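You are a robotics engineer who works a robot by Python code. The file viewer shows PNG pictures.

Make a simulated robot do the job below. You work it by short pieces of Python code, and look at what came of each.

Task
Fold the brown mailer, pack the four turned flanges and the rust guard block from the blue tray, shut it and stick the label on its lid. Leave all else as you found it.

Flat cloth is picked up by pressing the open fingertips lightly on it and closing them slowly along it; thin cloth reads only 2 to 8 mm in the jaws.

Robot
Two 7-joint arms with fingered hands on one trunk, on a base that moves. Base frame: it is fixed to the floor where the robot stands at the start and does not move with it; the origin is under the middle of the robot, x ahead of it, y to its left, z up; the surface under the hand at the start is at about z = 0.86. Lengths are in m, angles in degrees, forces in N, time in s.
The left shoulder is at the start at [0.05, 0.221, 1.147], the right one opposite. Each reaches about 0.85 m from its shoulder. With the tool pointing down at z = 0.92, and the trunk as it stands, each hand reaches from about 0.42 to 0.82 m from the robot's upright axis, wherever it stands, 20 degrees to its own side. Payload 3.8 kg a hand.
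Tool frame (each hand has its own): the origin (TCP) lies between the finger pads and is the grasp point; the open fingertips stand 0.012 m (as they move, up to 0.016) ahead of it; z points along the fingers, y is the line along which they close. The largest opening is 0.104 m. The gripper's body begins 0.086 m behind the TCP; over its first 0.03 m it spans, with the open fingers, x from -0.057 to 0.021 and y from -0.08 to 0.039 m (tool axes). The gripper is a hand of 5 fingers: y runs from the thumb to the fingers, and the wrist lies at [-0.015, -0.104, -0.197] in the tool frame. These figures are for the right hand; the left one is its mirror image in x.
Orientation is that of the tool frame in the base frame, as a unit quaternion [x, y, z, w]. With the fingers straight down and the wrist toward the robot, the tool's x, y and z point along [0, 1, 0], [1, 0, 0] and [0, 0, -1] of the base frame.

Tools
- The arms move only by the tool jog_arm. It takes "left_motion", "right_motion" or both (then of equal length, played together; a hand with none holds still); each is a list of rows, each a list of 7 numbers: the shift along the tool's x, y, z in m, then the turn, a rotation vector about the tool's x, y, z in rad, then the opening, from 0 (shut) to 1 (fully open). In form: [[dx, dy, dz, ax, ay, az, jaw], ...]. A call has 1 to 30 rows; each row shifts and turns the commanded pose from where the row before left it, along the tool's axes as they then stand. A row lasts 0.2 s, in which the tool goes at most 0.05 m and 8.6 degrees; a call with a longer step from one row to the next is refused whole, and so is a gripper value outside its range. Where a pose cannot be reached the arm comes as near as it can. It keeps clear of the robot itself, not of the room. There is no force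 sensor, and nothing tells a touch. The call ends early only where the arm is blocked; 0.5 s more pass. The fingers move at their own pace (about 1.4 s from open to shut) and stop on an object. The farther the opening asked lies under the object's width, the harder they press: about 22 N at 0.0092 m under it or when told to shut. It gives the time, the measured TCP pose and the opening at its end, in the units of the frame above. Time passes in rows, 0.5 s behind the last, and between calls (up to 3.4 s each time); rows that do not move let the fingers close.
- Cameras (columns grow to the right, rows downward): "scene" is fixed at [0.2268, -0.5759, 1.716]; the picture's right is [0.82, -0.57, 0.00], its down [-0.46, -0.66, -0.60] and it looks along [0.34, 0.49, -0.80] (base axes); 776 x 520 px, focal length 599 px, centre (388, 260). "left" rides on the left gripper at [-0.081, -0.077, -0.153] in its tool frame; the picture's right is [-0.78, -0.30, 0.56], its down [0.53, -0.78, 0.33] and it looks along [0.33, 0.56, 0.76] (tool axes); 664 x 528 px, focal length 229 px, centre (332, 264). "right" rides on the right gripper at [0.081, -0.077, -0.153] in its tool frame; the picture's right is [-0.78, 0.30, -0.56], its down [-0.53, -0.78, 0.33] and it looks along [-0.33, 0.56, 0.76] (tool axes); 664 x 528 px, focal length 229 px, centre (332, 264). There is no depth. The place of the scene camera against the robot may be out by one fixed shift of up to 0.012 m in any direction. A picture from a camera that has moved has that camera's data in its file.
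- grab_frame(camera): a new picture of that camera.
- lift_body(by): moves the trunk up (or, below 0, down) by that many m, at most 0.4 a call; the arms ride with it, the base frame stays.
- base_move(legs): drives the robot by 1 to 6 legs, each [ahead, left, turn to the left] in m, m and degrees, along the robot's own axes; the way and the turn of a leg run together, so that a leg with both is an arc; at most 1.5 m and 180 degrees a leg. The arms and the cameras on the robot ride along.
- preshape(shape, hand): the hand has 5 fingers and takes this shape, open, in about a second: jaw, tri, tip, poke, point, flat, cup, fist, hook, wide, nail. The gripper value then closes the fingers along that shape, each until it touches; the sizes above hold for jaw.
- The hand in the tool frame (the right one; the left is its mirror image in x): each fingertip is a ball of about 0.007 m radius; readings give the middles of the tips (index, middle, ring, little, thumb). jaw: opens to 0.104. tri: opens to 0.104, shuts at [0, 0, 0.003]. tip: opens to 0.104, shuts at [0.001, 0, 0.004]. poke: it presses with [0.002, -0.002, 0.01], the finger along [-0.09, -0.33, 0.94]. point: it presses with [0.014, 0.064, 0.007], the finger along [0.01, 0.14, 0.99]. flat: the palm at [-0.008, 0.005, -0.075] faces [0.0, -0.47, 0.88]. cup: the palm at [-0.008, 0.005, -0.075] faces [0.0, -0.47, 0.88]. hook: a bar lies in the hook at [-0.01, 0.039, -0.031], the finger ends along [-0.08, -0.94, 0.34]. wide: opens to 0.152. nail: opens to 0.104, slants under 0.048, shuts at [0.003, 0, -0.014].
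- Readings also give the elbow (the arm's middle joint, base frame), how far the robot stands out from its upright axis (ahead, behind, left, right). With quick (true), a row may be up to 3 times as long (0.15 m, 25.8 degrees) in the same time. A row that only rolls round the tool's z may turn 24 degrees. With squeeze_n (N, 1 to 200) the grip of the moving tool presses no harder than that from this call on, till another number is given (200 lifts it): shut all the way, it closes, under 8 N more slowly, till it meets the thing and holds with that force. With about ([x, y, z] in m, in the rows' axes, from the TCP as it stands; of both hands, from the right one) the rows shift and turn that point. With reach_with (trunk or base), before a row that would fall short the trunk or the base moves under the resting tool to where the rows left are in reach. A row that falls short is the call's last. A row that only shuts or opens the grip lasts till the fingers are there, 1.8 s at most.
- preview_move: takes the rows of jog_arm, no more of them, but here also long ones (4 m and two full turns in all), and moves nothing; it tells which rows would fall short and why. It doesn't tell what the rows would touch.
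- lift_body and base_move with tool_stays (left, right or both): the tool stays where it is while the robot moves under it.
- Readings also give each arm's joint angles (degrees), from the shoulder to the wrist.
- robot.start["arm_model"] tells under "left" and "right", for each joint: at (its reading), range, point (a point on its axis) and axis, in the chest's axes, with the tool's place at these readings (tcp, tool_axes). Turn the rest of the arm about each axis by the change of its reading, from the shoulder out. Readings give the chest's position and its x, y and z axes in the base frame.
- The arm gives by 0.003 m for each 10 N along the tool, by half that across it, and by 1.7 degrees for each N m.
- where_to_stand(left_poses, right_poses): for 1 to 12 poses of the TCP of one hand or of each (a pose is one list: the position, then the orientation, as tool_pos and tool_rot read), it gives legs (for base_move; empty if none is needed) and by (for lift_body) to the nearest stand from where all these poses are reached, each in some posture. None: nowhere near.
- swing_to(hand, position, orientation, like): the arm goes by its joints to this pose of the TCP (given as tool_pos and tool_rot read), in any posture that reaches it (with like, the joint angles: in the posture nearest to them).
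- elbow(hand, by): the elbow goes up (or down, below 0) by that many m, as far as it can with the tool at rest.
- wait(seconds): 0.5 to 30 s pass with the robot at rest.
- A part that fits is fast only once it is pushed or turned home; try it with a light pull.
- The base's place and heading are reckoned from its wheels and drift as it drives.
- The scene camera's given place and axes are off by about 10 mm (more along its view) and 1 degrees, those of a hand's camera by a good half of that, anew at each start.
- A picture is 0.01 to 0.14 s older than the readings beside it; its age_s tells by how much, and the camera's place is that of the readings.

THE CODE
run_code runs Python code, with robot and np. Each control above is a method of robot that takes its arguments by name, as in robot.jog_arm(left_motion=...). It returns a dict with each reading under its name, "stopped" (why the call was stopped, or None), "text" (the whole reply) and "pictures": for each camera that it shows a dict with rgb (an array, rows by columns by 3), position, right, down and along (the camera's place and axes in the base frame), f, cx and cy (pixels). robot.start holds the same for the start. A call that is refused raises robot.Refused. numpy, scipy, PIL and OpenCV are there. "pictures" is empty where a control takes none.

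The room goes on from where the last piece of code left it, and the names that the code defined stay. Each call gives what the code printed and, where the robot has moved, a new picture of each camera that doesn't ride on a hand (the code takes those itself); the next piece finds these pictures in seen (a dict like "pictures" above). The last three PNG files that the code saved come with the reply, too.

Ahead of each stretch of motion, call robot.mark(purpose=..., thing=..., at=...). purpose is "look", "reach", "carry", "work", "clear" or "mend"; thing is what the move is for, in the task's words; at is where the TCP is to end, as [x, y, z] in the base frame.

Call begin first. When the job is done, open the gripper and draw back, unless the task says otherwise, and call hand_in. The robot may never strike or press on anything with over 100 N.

Request:
begin()

```text
The code runs in /workdir/runs/start0.
t: 0.0
left_tool_pos: [0.5526, 0.153, 1.0599]
left_tool_rot: [0.707, 0.707, 0.0, 0.0]
left_grip_width: 0.1037
left_shape: jaw
left_fingertips: [[-0.0068, 0.058, 0.0033], [0.0111, 0.059, 0.0037], [0.028, 0.0595, -0.0002], [0.0434, 0.0567, -0.0182], [-0.0004, -0.0589, 0.0008]]
left_joint angles: [61.4, 18.6, -22.0, 107.4, 25.3, -114.3, 28.5]
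left_elbow: [0.2932, 0.3021, 1.0013]
right_tool_pos: [0.4857, -0.1953, 0.9914]
right_tool_rot: [0.707, 0.707, 0.0, 0.0]
right_grip_width: 0.1037
right_shape: jaw
right_fingertips: [[0.0066, 0.0579, 0.0034], [-0.0115, 0.0592, 0.0042], [-0.0277, 0.0588, 0.0003], [-0.0428, 0.0572, -0.0197], [0.0001, -0.059, 0.0015]]
right_joint angles: [38.7, 19.6, -10.0, 126.5, 19.9, -115.0, 21.5]
right_elbow: [0.2158, -0.3158, 0.9225]
trunk travel left (down, up): [-0.225, 0.231]
robot x, y, heading: [-0.0004, -0.0001, 0.3]
stands out: [0.628, 0.316, 0.373, 0.379]
chest position: [0.0114, 0.001, 1.1526]
chest axes: [[0.99, 0.0, -0.1411], [0.0, 1.0, 0.0], [0.1411, 0.0, 0.99]]
at 0 s; pictures: scene
```

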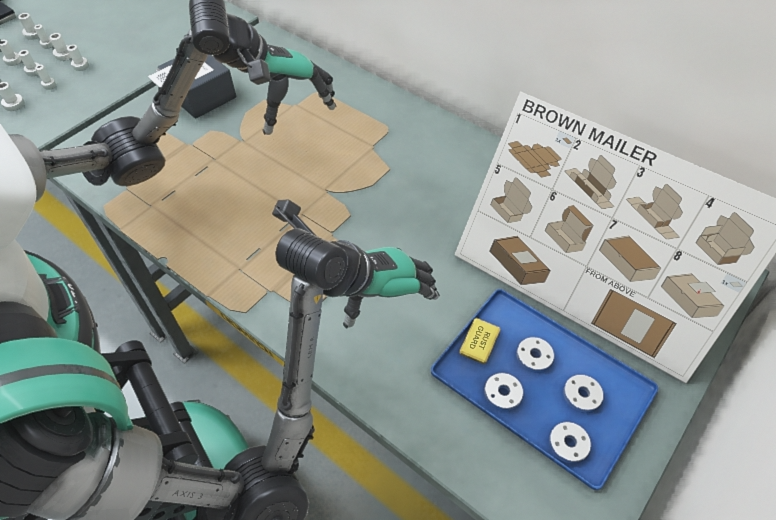

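```python
from PIL import Image
import cv2, json
print(robot.start.keys())
print(robot.start['arm_model'])
def sv(p,name,scale=1,box=None):
    im=Image.fromarray(p['rgb'] if isinstance(p,dict) else p)
    if box: im=im.crop(box)
    if scale!=1: im=im.resize((int(im.width*scale),int(im.height*scale)),Image.LANCZOS)
    im.save(name)
P={}
for c in ['scene','left','right']:
    r=robot.grab_frame(camera=c)
    P[c]=r['pictures'][c]
    print({k:v for k,v in P[c].items() if k!='rgb'})
sv(P['scene'],'card.png',4,(445,80,776,390))
sv(P['left'],'l.png',2)
sv(P['right'],'r.png',2)
```

```text
dict_keys(['stopped', 'text', 't', 'left_tool_pos', 'left_tool_rot', 'left_grip_width', 'left_shape', 'left_fingertips', 'left_joint angles', 'left_elbow', 'right_tool_pos', 'right_tool_rot', 'right_grip_width', 'right_shape', 'right_fingertips', 'right_joint angles', 'right_elbow', 'trunk travel left (down, up)', 'robot x, y, heading', 'stands out', 'chest position', 'chest axes', 'pictures', 'arm_model'])
{'left': {'at': [61.44, 18.6, -22.0, 107.43, 25.28, -114.33, 28.46], 'range': [[-66.0, 170.0], [-23.0, 147.0], [-147.0, 147.0], [2.0, 144.0], [-164.0, 164.0], [-115.0, 115.0], [-172.0, 172.0]], 'point': [[0.0397, 0.1521, 0.0002], [0.0397, 0.2211, 0.0002], [0.1126, 0.2491, -0.0395], [0.299, 0.3038, -0.1096], [0.356, 0.264, -0.0256], [0.417, 0.1672, 0.1658], [0.456, 0.1672, 0.127]], 'axis': [[0.0, -1.0, 0.0], [0.4779, 0.0, 0.8784], [-0.8325, -0.319, 0.4529], [0.0808, -0.8788, -0.4704], [-0.2735, 0.4343, -0.8583], [-0.3362, -0.8792, -0.3377], [-0.7085, -0.0001, 0.7057]], 'slides': [False, False, False, False, False, False, False], 'tcp': [0.5483, 0.1522, -0.0147], 'tool_axes': [[-0.0001, 1.0, 0.0001], [0.99, 0.0001, 0.1412], [0.1412, 0.0001, -0.99]]}, 'right': {'at': [38.73, 19.6, -10.05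, 126.51, 19.92, -114.99, 21.46], 'range': [[-66.0, 170.0], [-23.0, 147.0], [-147.0, 147.0], [2.0, 144.0], [-164.0, 164.0], [-115.0, 115.0], [-172.0, 172.0]], 'point': [[0.0397, -0.1521, 0.0002], [0.0397, -0.2211, 0.0002], [0.0913, -0.2505, -0.0642], [0.2356, -0.3142, -0.1975], [0.2949, -0.2844, -0.1109], [0.3609, -0.2105, 0.0889], [0.3998, -0.2105, 0.0501]], 'axis': [[0.0, -1.0, 0.0], [-0.78, 0.0, -0.6258], [0.5895, -0.3354, -0.7348], [-0.0706, -0.9276, 0.3668], [0.2959, 0.3316, 0.8958], [0.2582, -0.9307, 0.2593], [0.7085, 0.0, -0.7057]], 'slides': [False, False, False, False, False, False, False], 'tcp': [0.4921, -0.1955, -0.0916], 'tool_axes': [[0.0, 1.0, 0.0], [0.99, 0.0, 0.1411], [0.1411, 0.0, -0.99]]}}
{'position': array([ 0.2268, -0.5759,  1.716 ]), 'right': array([ 0.822 , -0.5695,  0.    ]), 'down': array([-0.4563, -0.6586, -0.5984]), 'along': array([ 0.3408,  0.4919, -0.8012]), 'f': 599.1, 'cx': 388.0, 'cy': 260.0, 'age_s': 0.098}
{'position': array([0.4763, 0.0705, 1.2129]), 'right': array([-0.2965, -0.7757, -0.5571]), 'down': array([-0.776 ,  0.5357, -0.3328]), 'along': array([ 0.5566,  0.3336, -0.7608]), 'f': 229.0, 'cx': 332.0, 'cy': 264.0, 'age_s': 0.107}
{'position': array([ 0.408 , -0.1137,  1.145 ]), 'right': array([ 0.2963, -0.7766,  0.5559]), 'down': array([-0.7774, -0.5342, -0.332 ]), 'along': array([ 0.5549, -0.3337, -0.7621]), 'f': 229.0, 'cx': 332.0, 'cy': 264.0, 'age_s': 0.09}
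at 0 s; pictures: card.png, l.png, r.png
```

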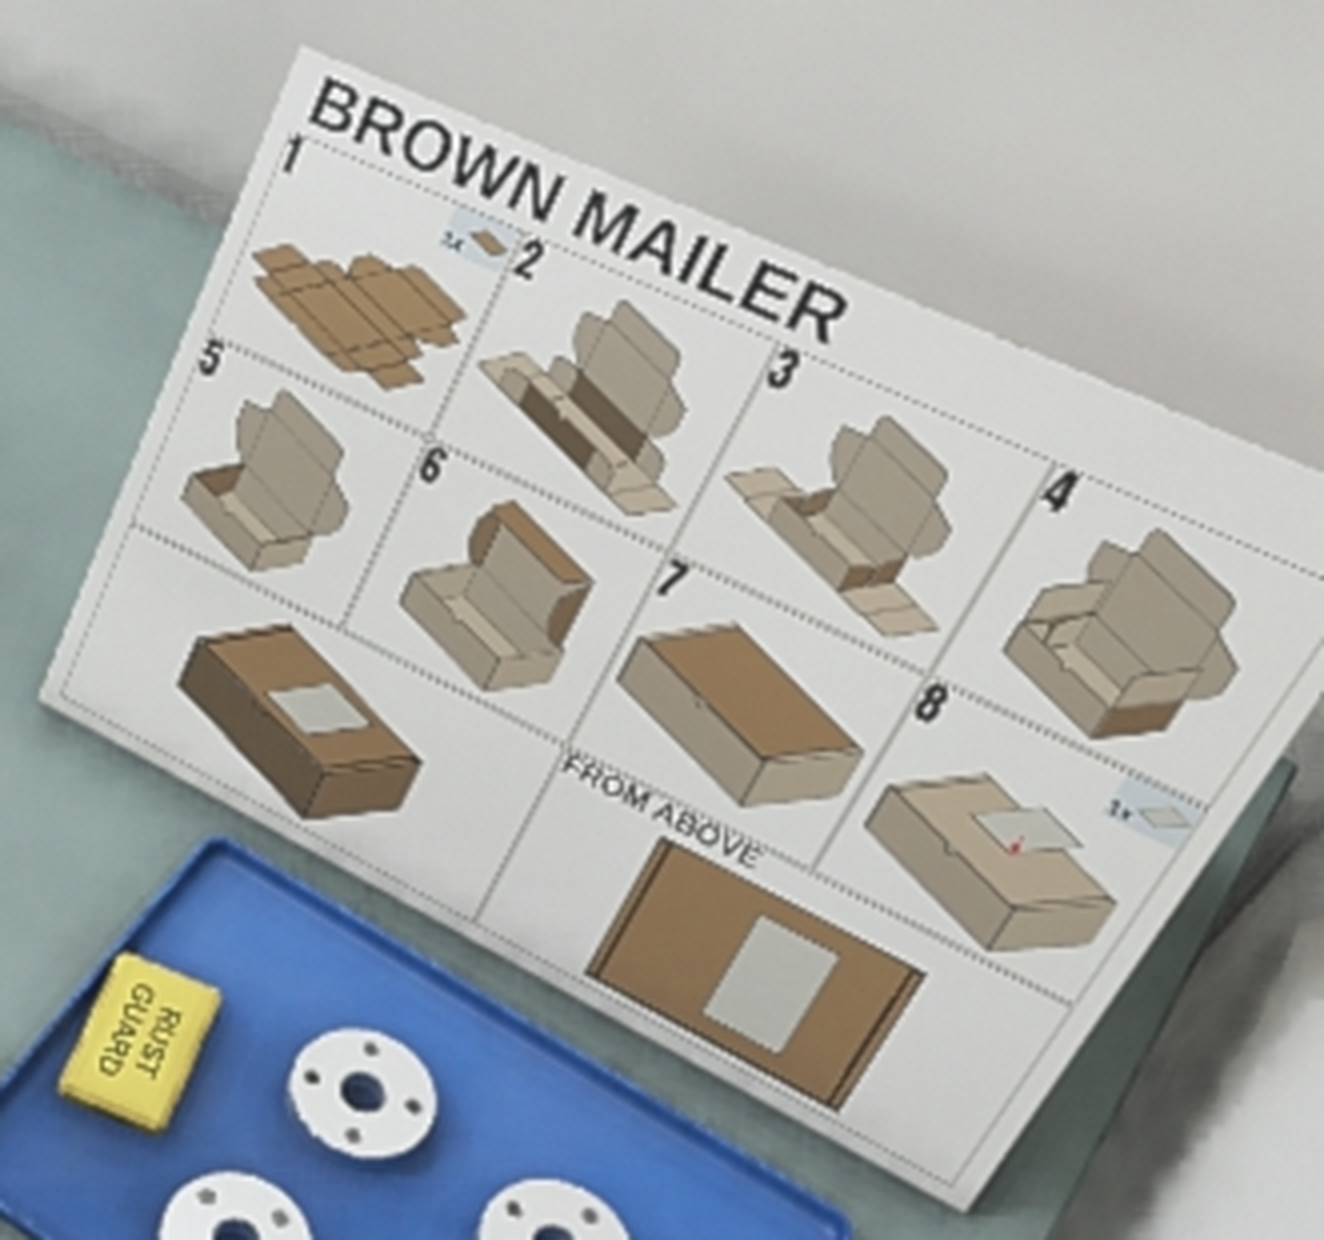

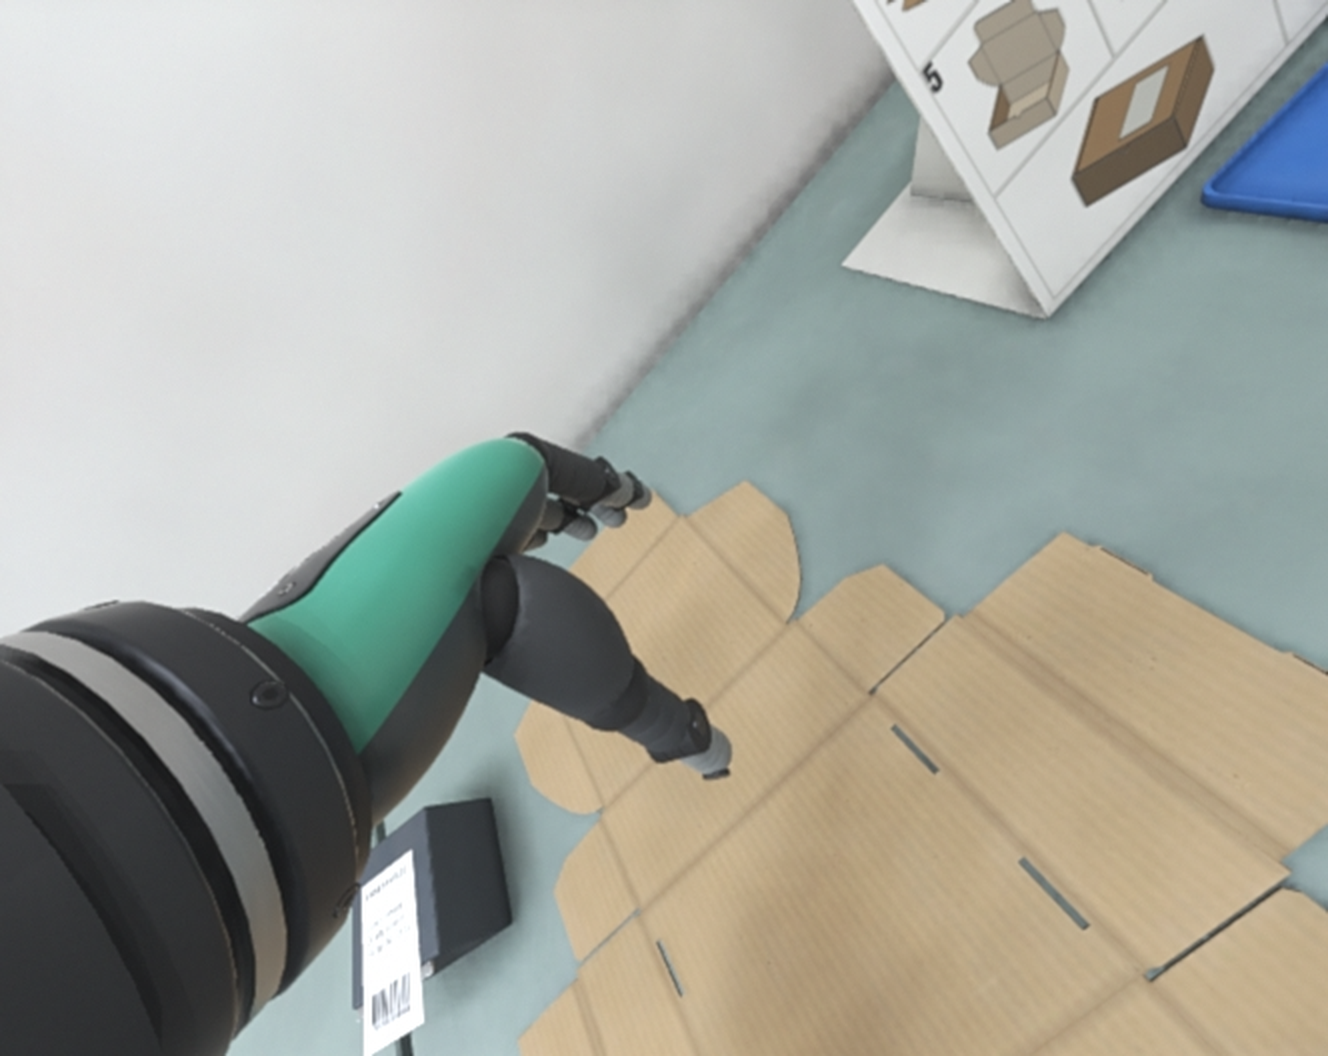

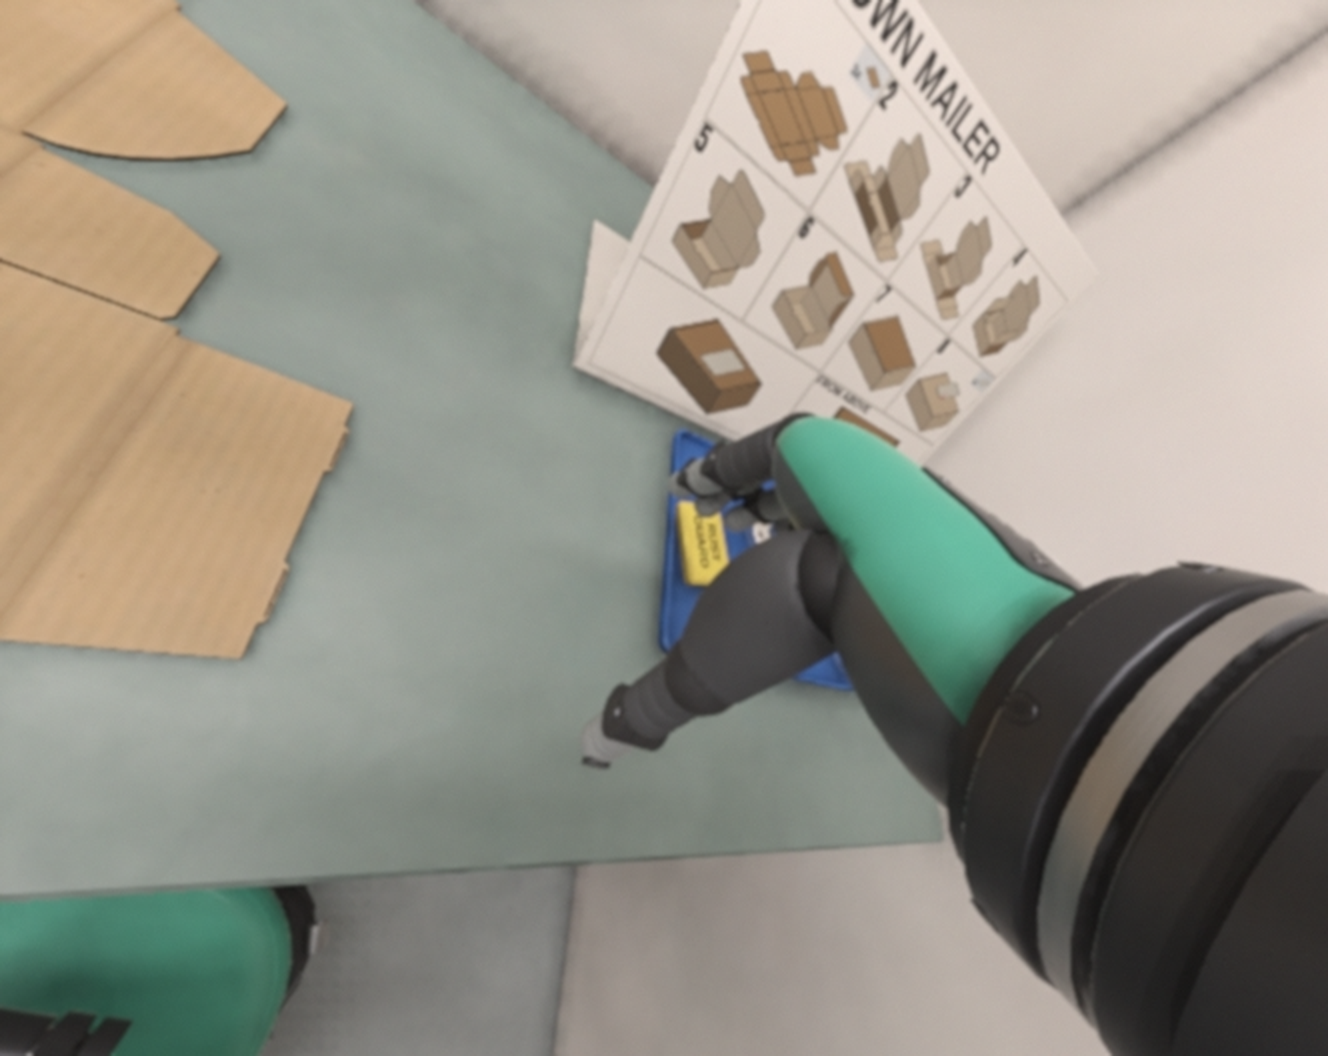

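```python
import time
from scipy.spatial.transform import Rotation as Rot
def grab(c,n=1):
    ps=[robot.grab_frame(camera=c)['pictures'][c] for i in range(n)]
    p=dict(ps[-1]); p['rgb']=np.clip(np.mean([q['rgb'].astype(float) for q in ps],0),0,255).astype(np.uint8)
    return p
def proj(p,X):
    X=np.asarray(X,float); d=X-p['position']
    z=d@p['along']
    return np.stack([p['cx']+p['f']*(d@p['right'])/z, p['cy']+p['f']*(d@p['down'])/z],-1)
def ray(p,u,v):
    return p['along']+p['right']*(u-p['cx'])/p['f']+p['down']*(v-p['cy'])/p['f']
def onz(p,u,v,z=0.86):
    r=ray(p,u,v); return p['position']+r*(z-p['position'][2])/r[2]
def topview(p,x0,x1,y0,y1,z=0.86,res=0.0006,grid=0.05):
    # picture: up = +x, left = +y
    xs=np.arange(x1,x0,-res); ys=np.arange(y1,y0,-res)
    X=np.stack([*np.meshgrid(xs,ys,indexing='ij'),np.full((len(xs),len(ys)),z)],-1)
    uv=proj(p,X).astype(np.float32)
    im=cv2.remap(p['rgb'],uv[...,0],uv[...,1],cv2.INTER_CUBIC)
    im[((X-p['position'])@p['along'])<0.01]=0
    im=np.ascontiguousarray(im)
    if grid:
        for x in np.arange(np.ceil(x0/grid)*grid,x1,grid):
            r=int(round((x1-x)/res)); cv2.line(im,(0,r),(14,r),(255,0,0),1); cv2.putText(im,'%.2f'%x,(16,r+4),0,0.4,(255,0,0),1)
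            for y in np.arange(np.ceil(y0/grid)*grid,y1,grid):
                c=int(round((y1-y)/res)); cv2.drawMarker(im,(c,r),(255,0,0),cv2.MARKER_CROSS,6,1)
        for y in np.arange(np.ceil(y0/grid)*grid,y1,grid):
            c=int(round((y1-y)/res)); cv2.putText(im,'%.2f'%y,(c-16,12),0,0.4,(255,0,0),1)
    return im
P0={c:grab(c,6) for c in ['scene','left','right']}
sv(topview(P0['scene'],0.25,0.9,-0.2,0.55),'ts.png')
sv(topview(P0['left'],0.25,0.9,-0.2,0.55),'tl.png')
sv(topview(P0['right'],0.25,0.9,-0.2,0.55),'tr.png')
```

```text
at 0 s; pictures: ts.png, tl.png, tr.png
```

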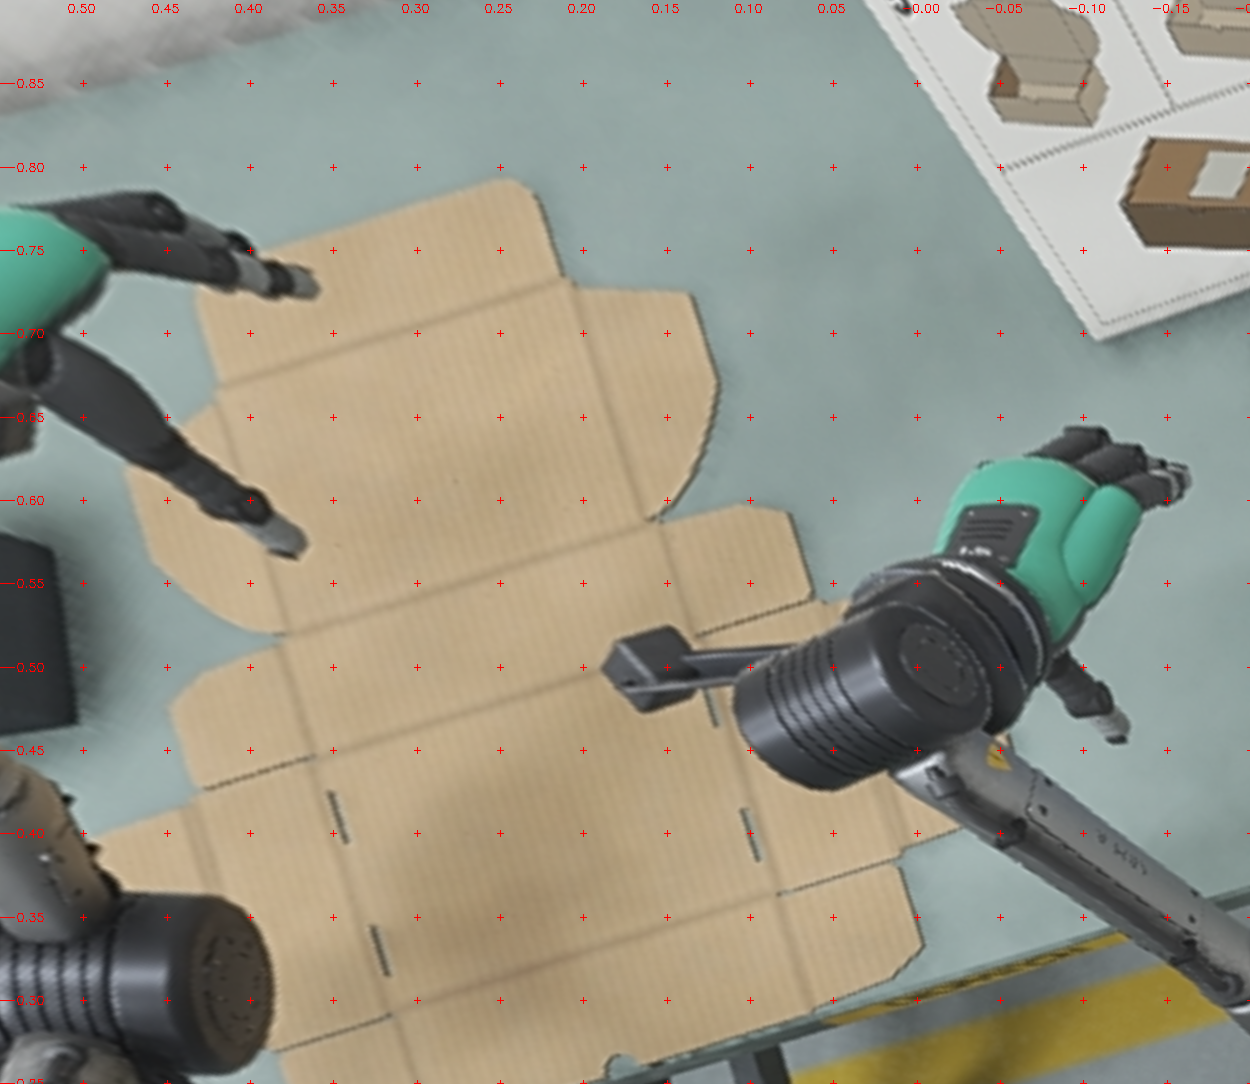

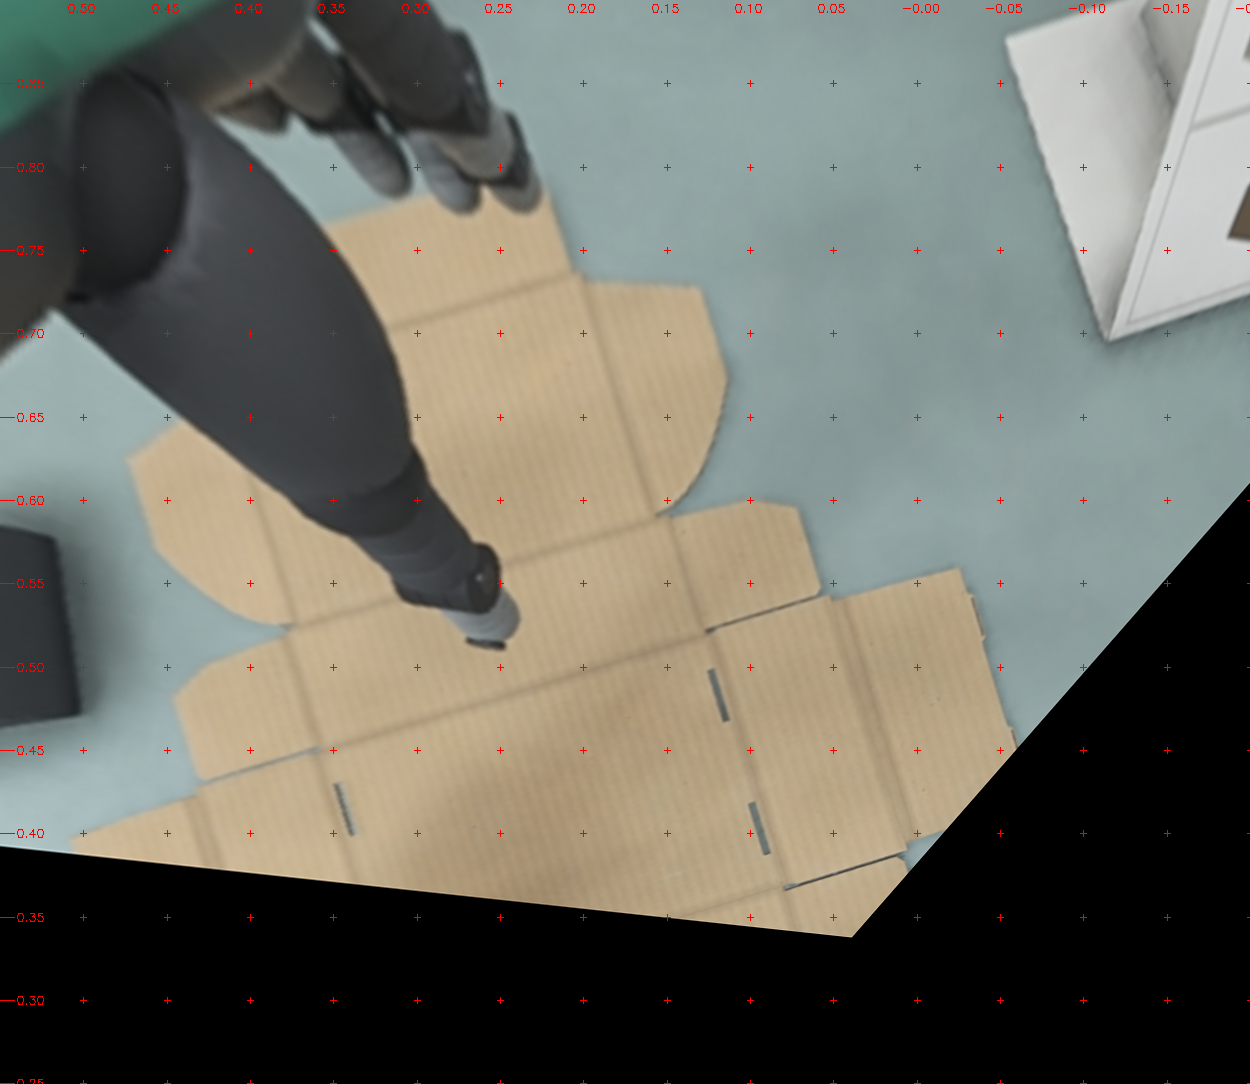

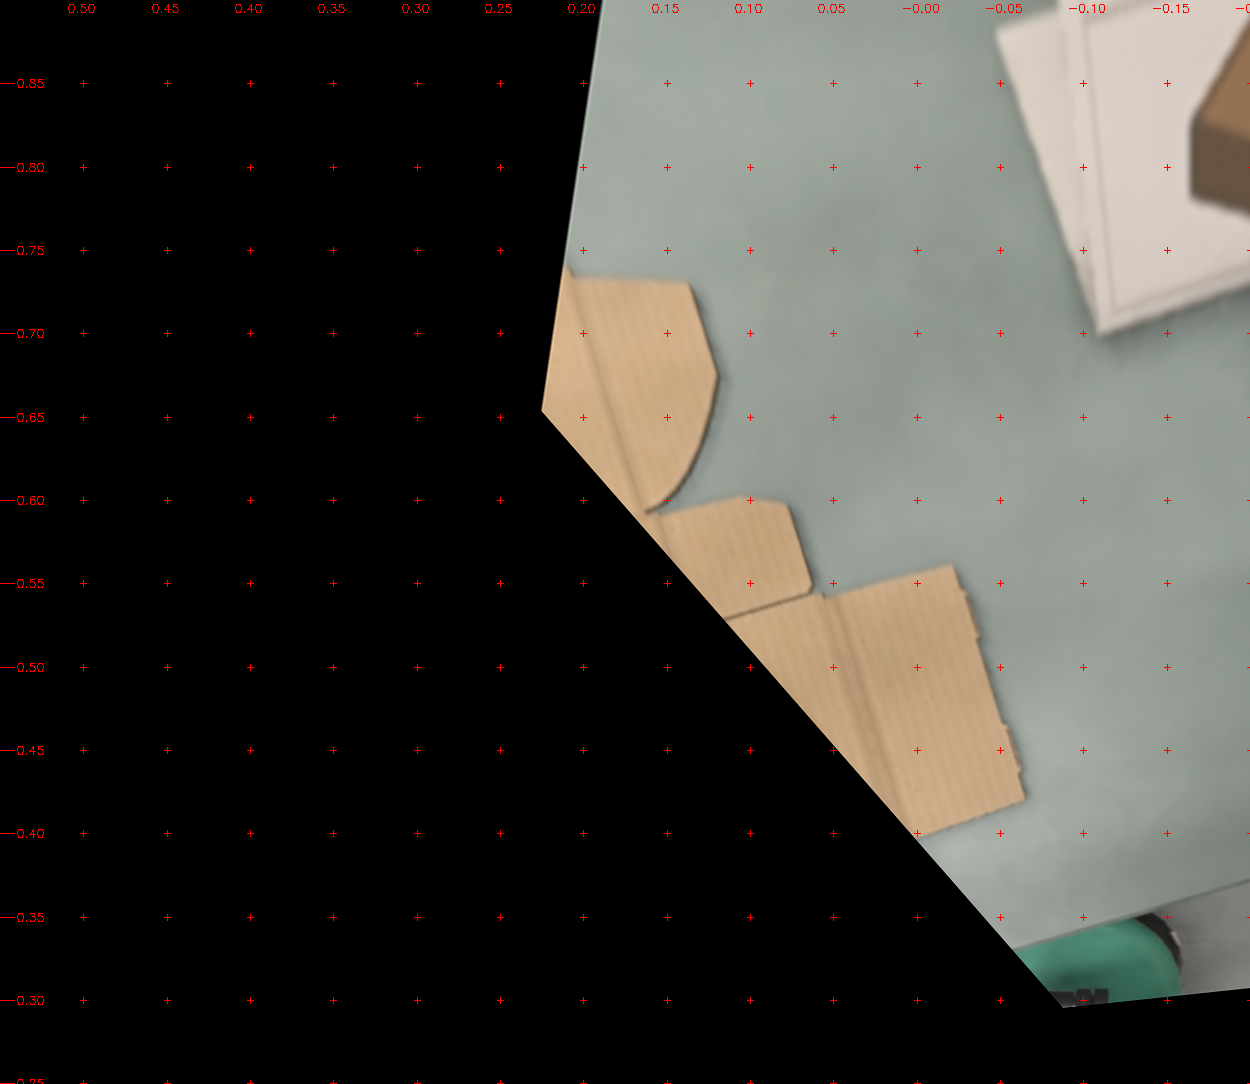

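```python
S=grab('scene',16)
sv(topview(S,0.0,1.0,-0.75,0.95,res=0.0012,grid=0.1),'ts.png')
# rectify card
src=np.float32([[520.5,91.5],[806,203],[686.5,383],[455,255.5]])
M=cv2.getPerspectiveTransform(src,np.float32([[0,0],[1500,0],[1500,1100],[0,1100]]))
sv(cv2.warpPerspective(S['rgb'],M,(1500,1100),flags=cv2.INTER_CUBIC),'card.png')
sv(S,'s.png',4,(60,0,420,330))
```

```text
at 0 s; pictures: ts.png, card.png, s.png
```

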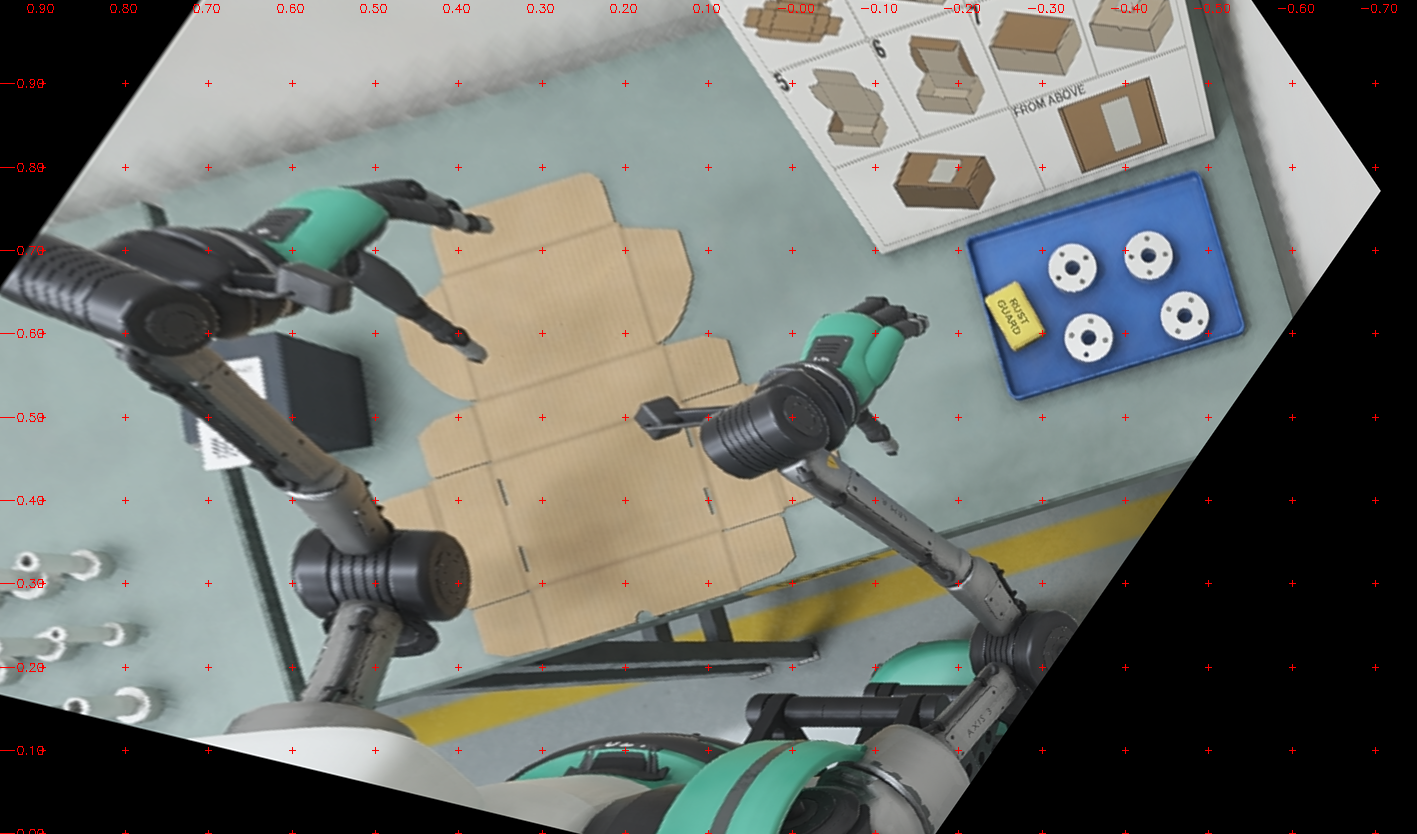

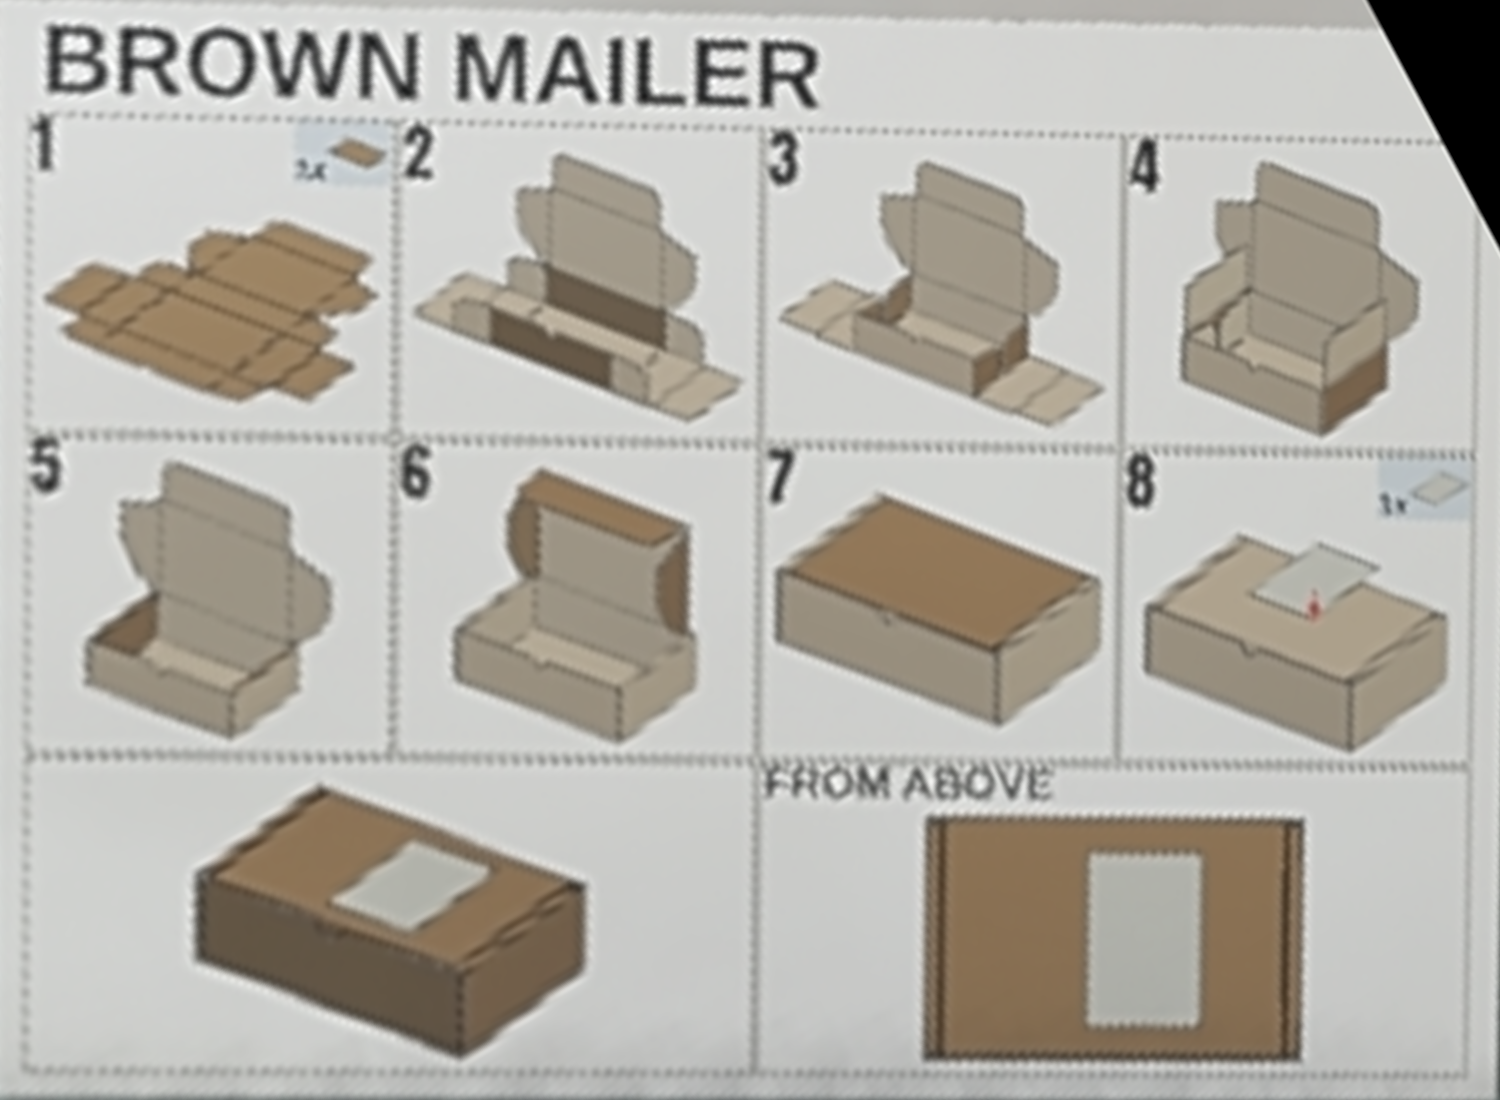

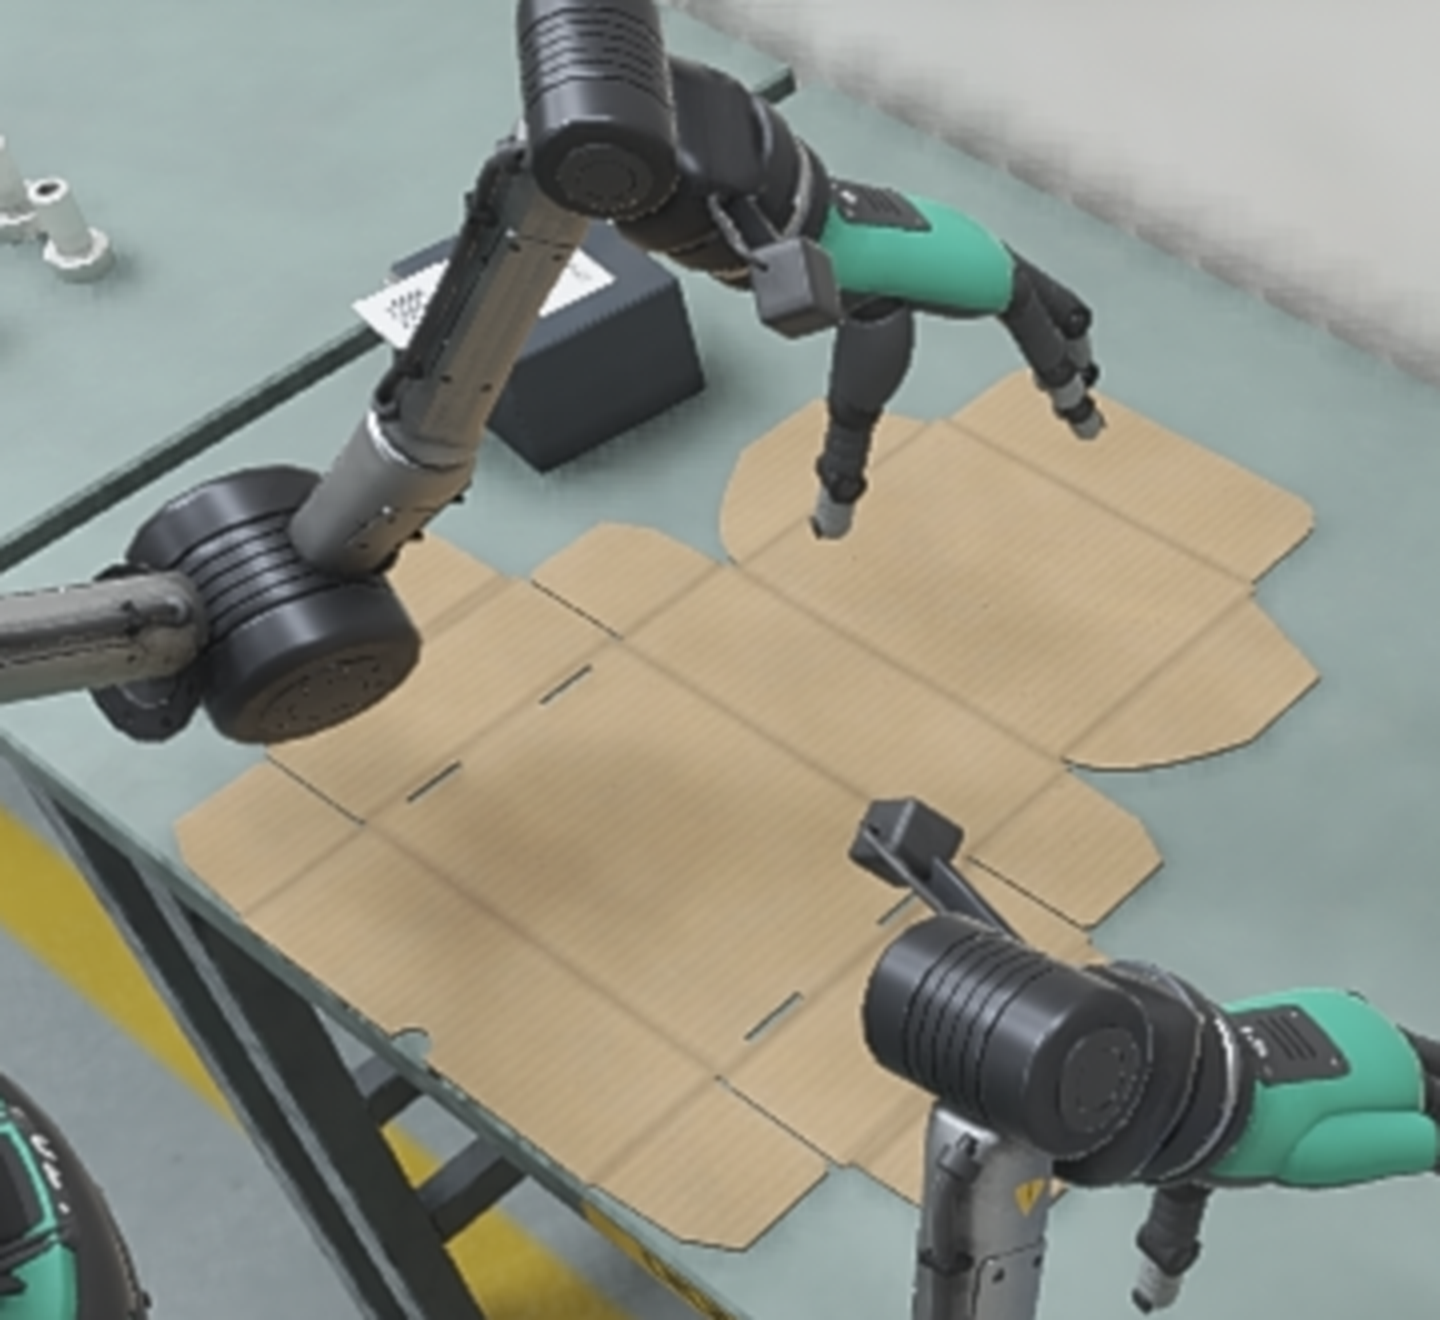

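```python
P0={'scene':S,'left':grab('left',12),'right':grab('right',12)}
sv(P0['left'],'l.png',4,(330,220,664,528))
sv(P0['right'],'r.png',4,(0,0,330,400))
sv(P0['left'],'l2.png',5,(160,200,400,528))
```

```text
at 0 s; pictures: l.png, r.png, l2.png
```

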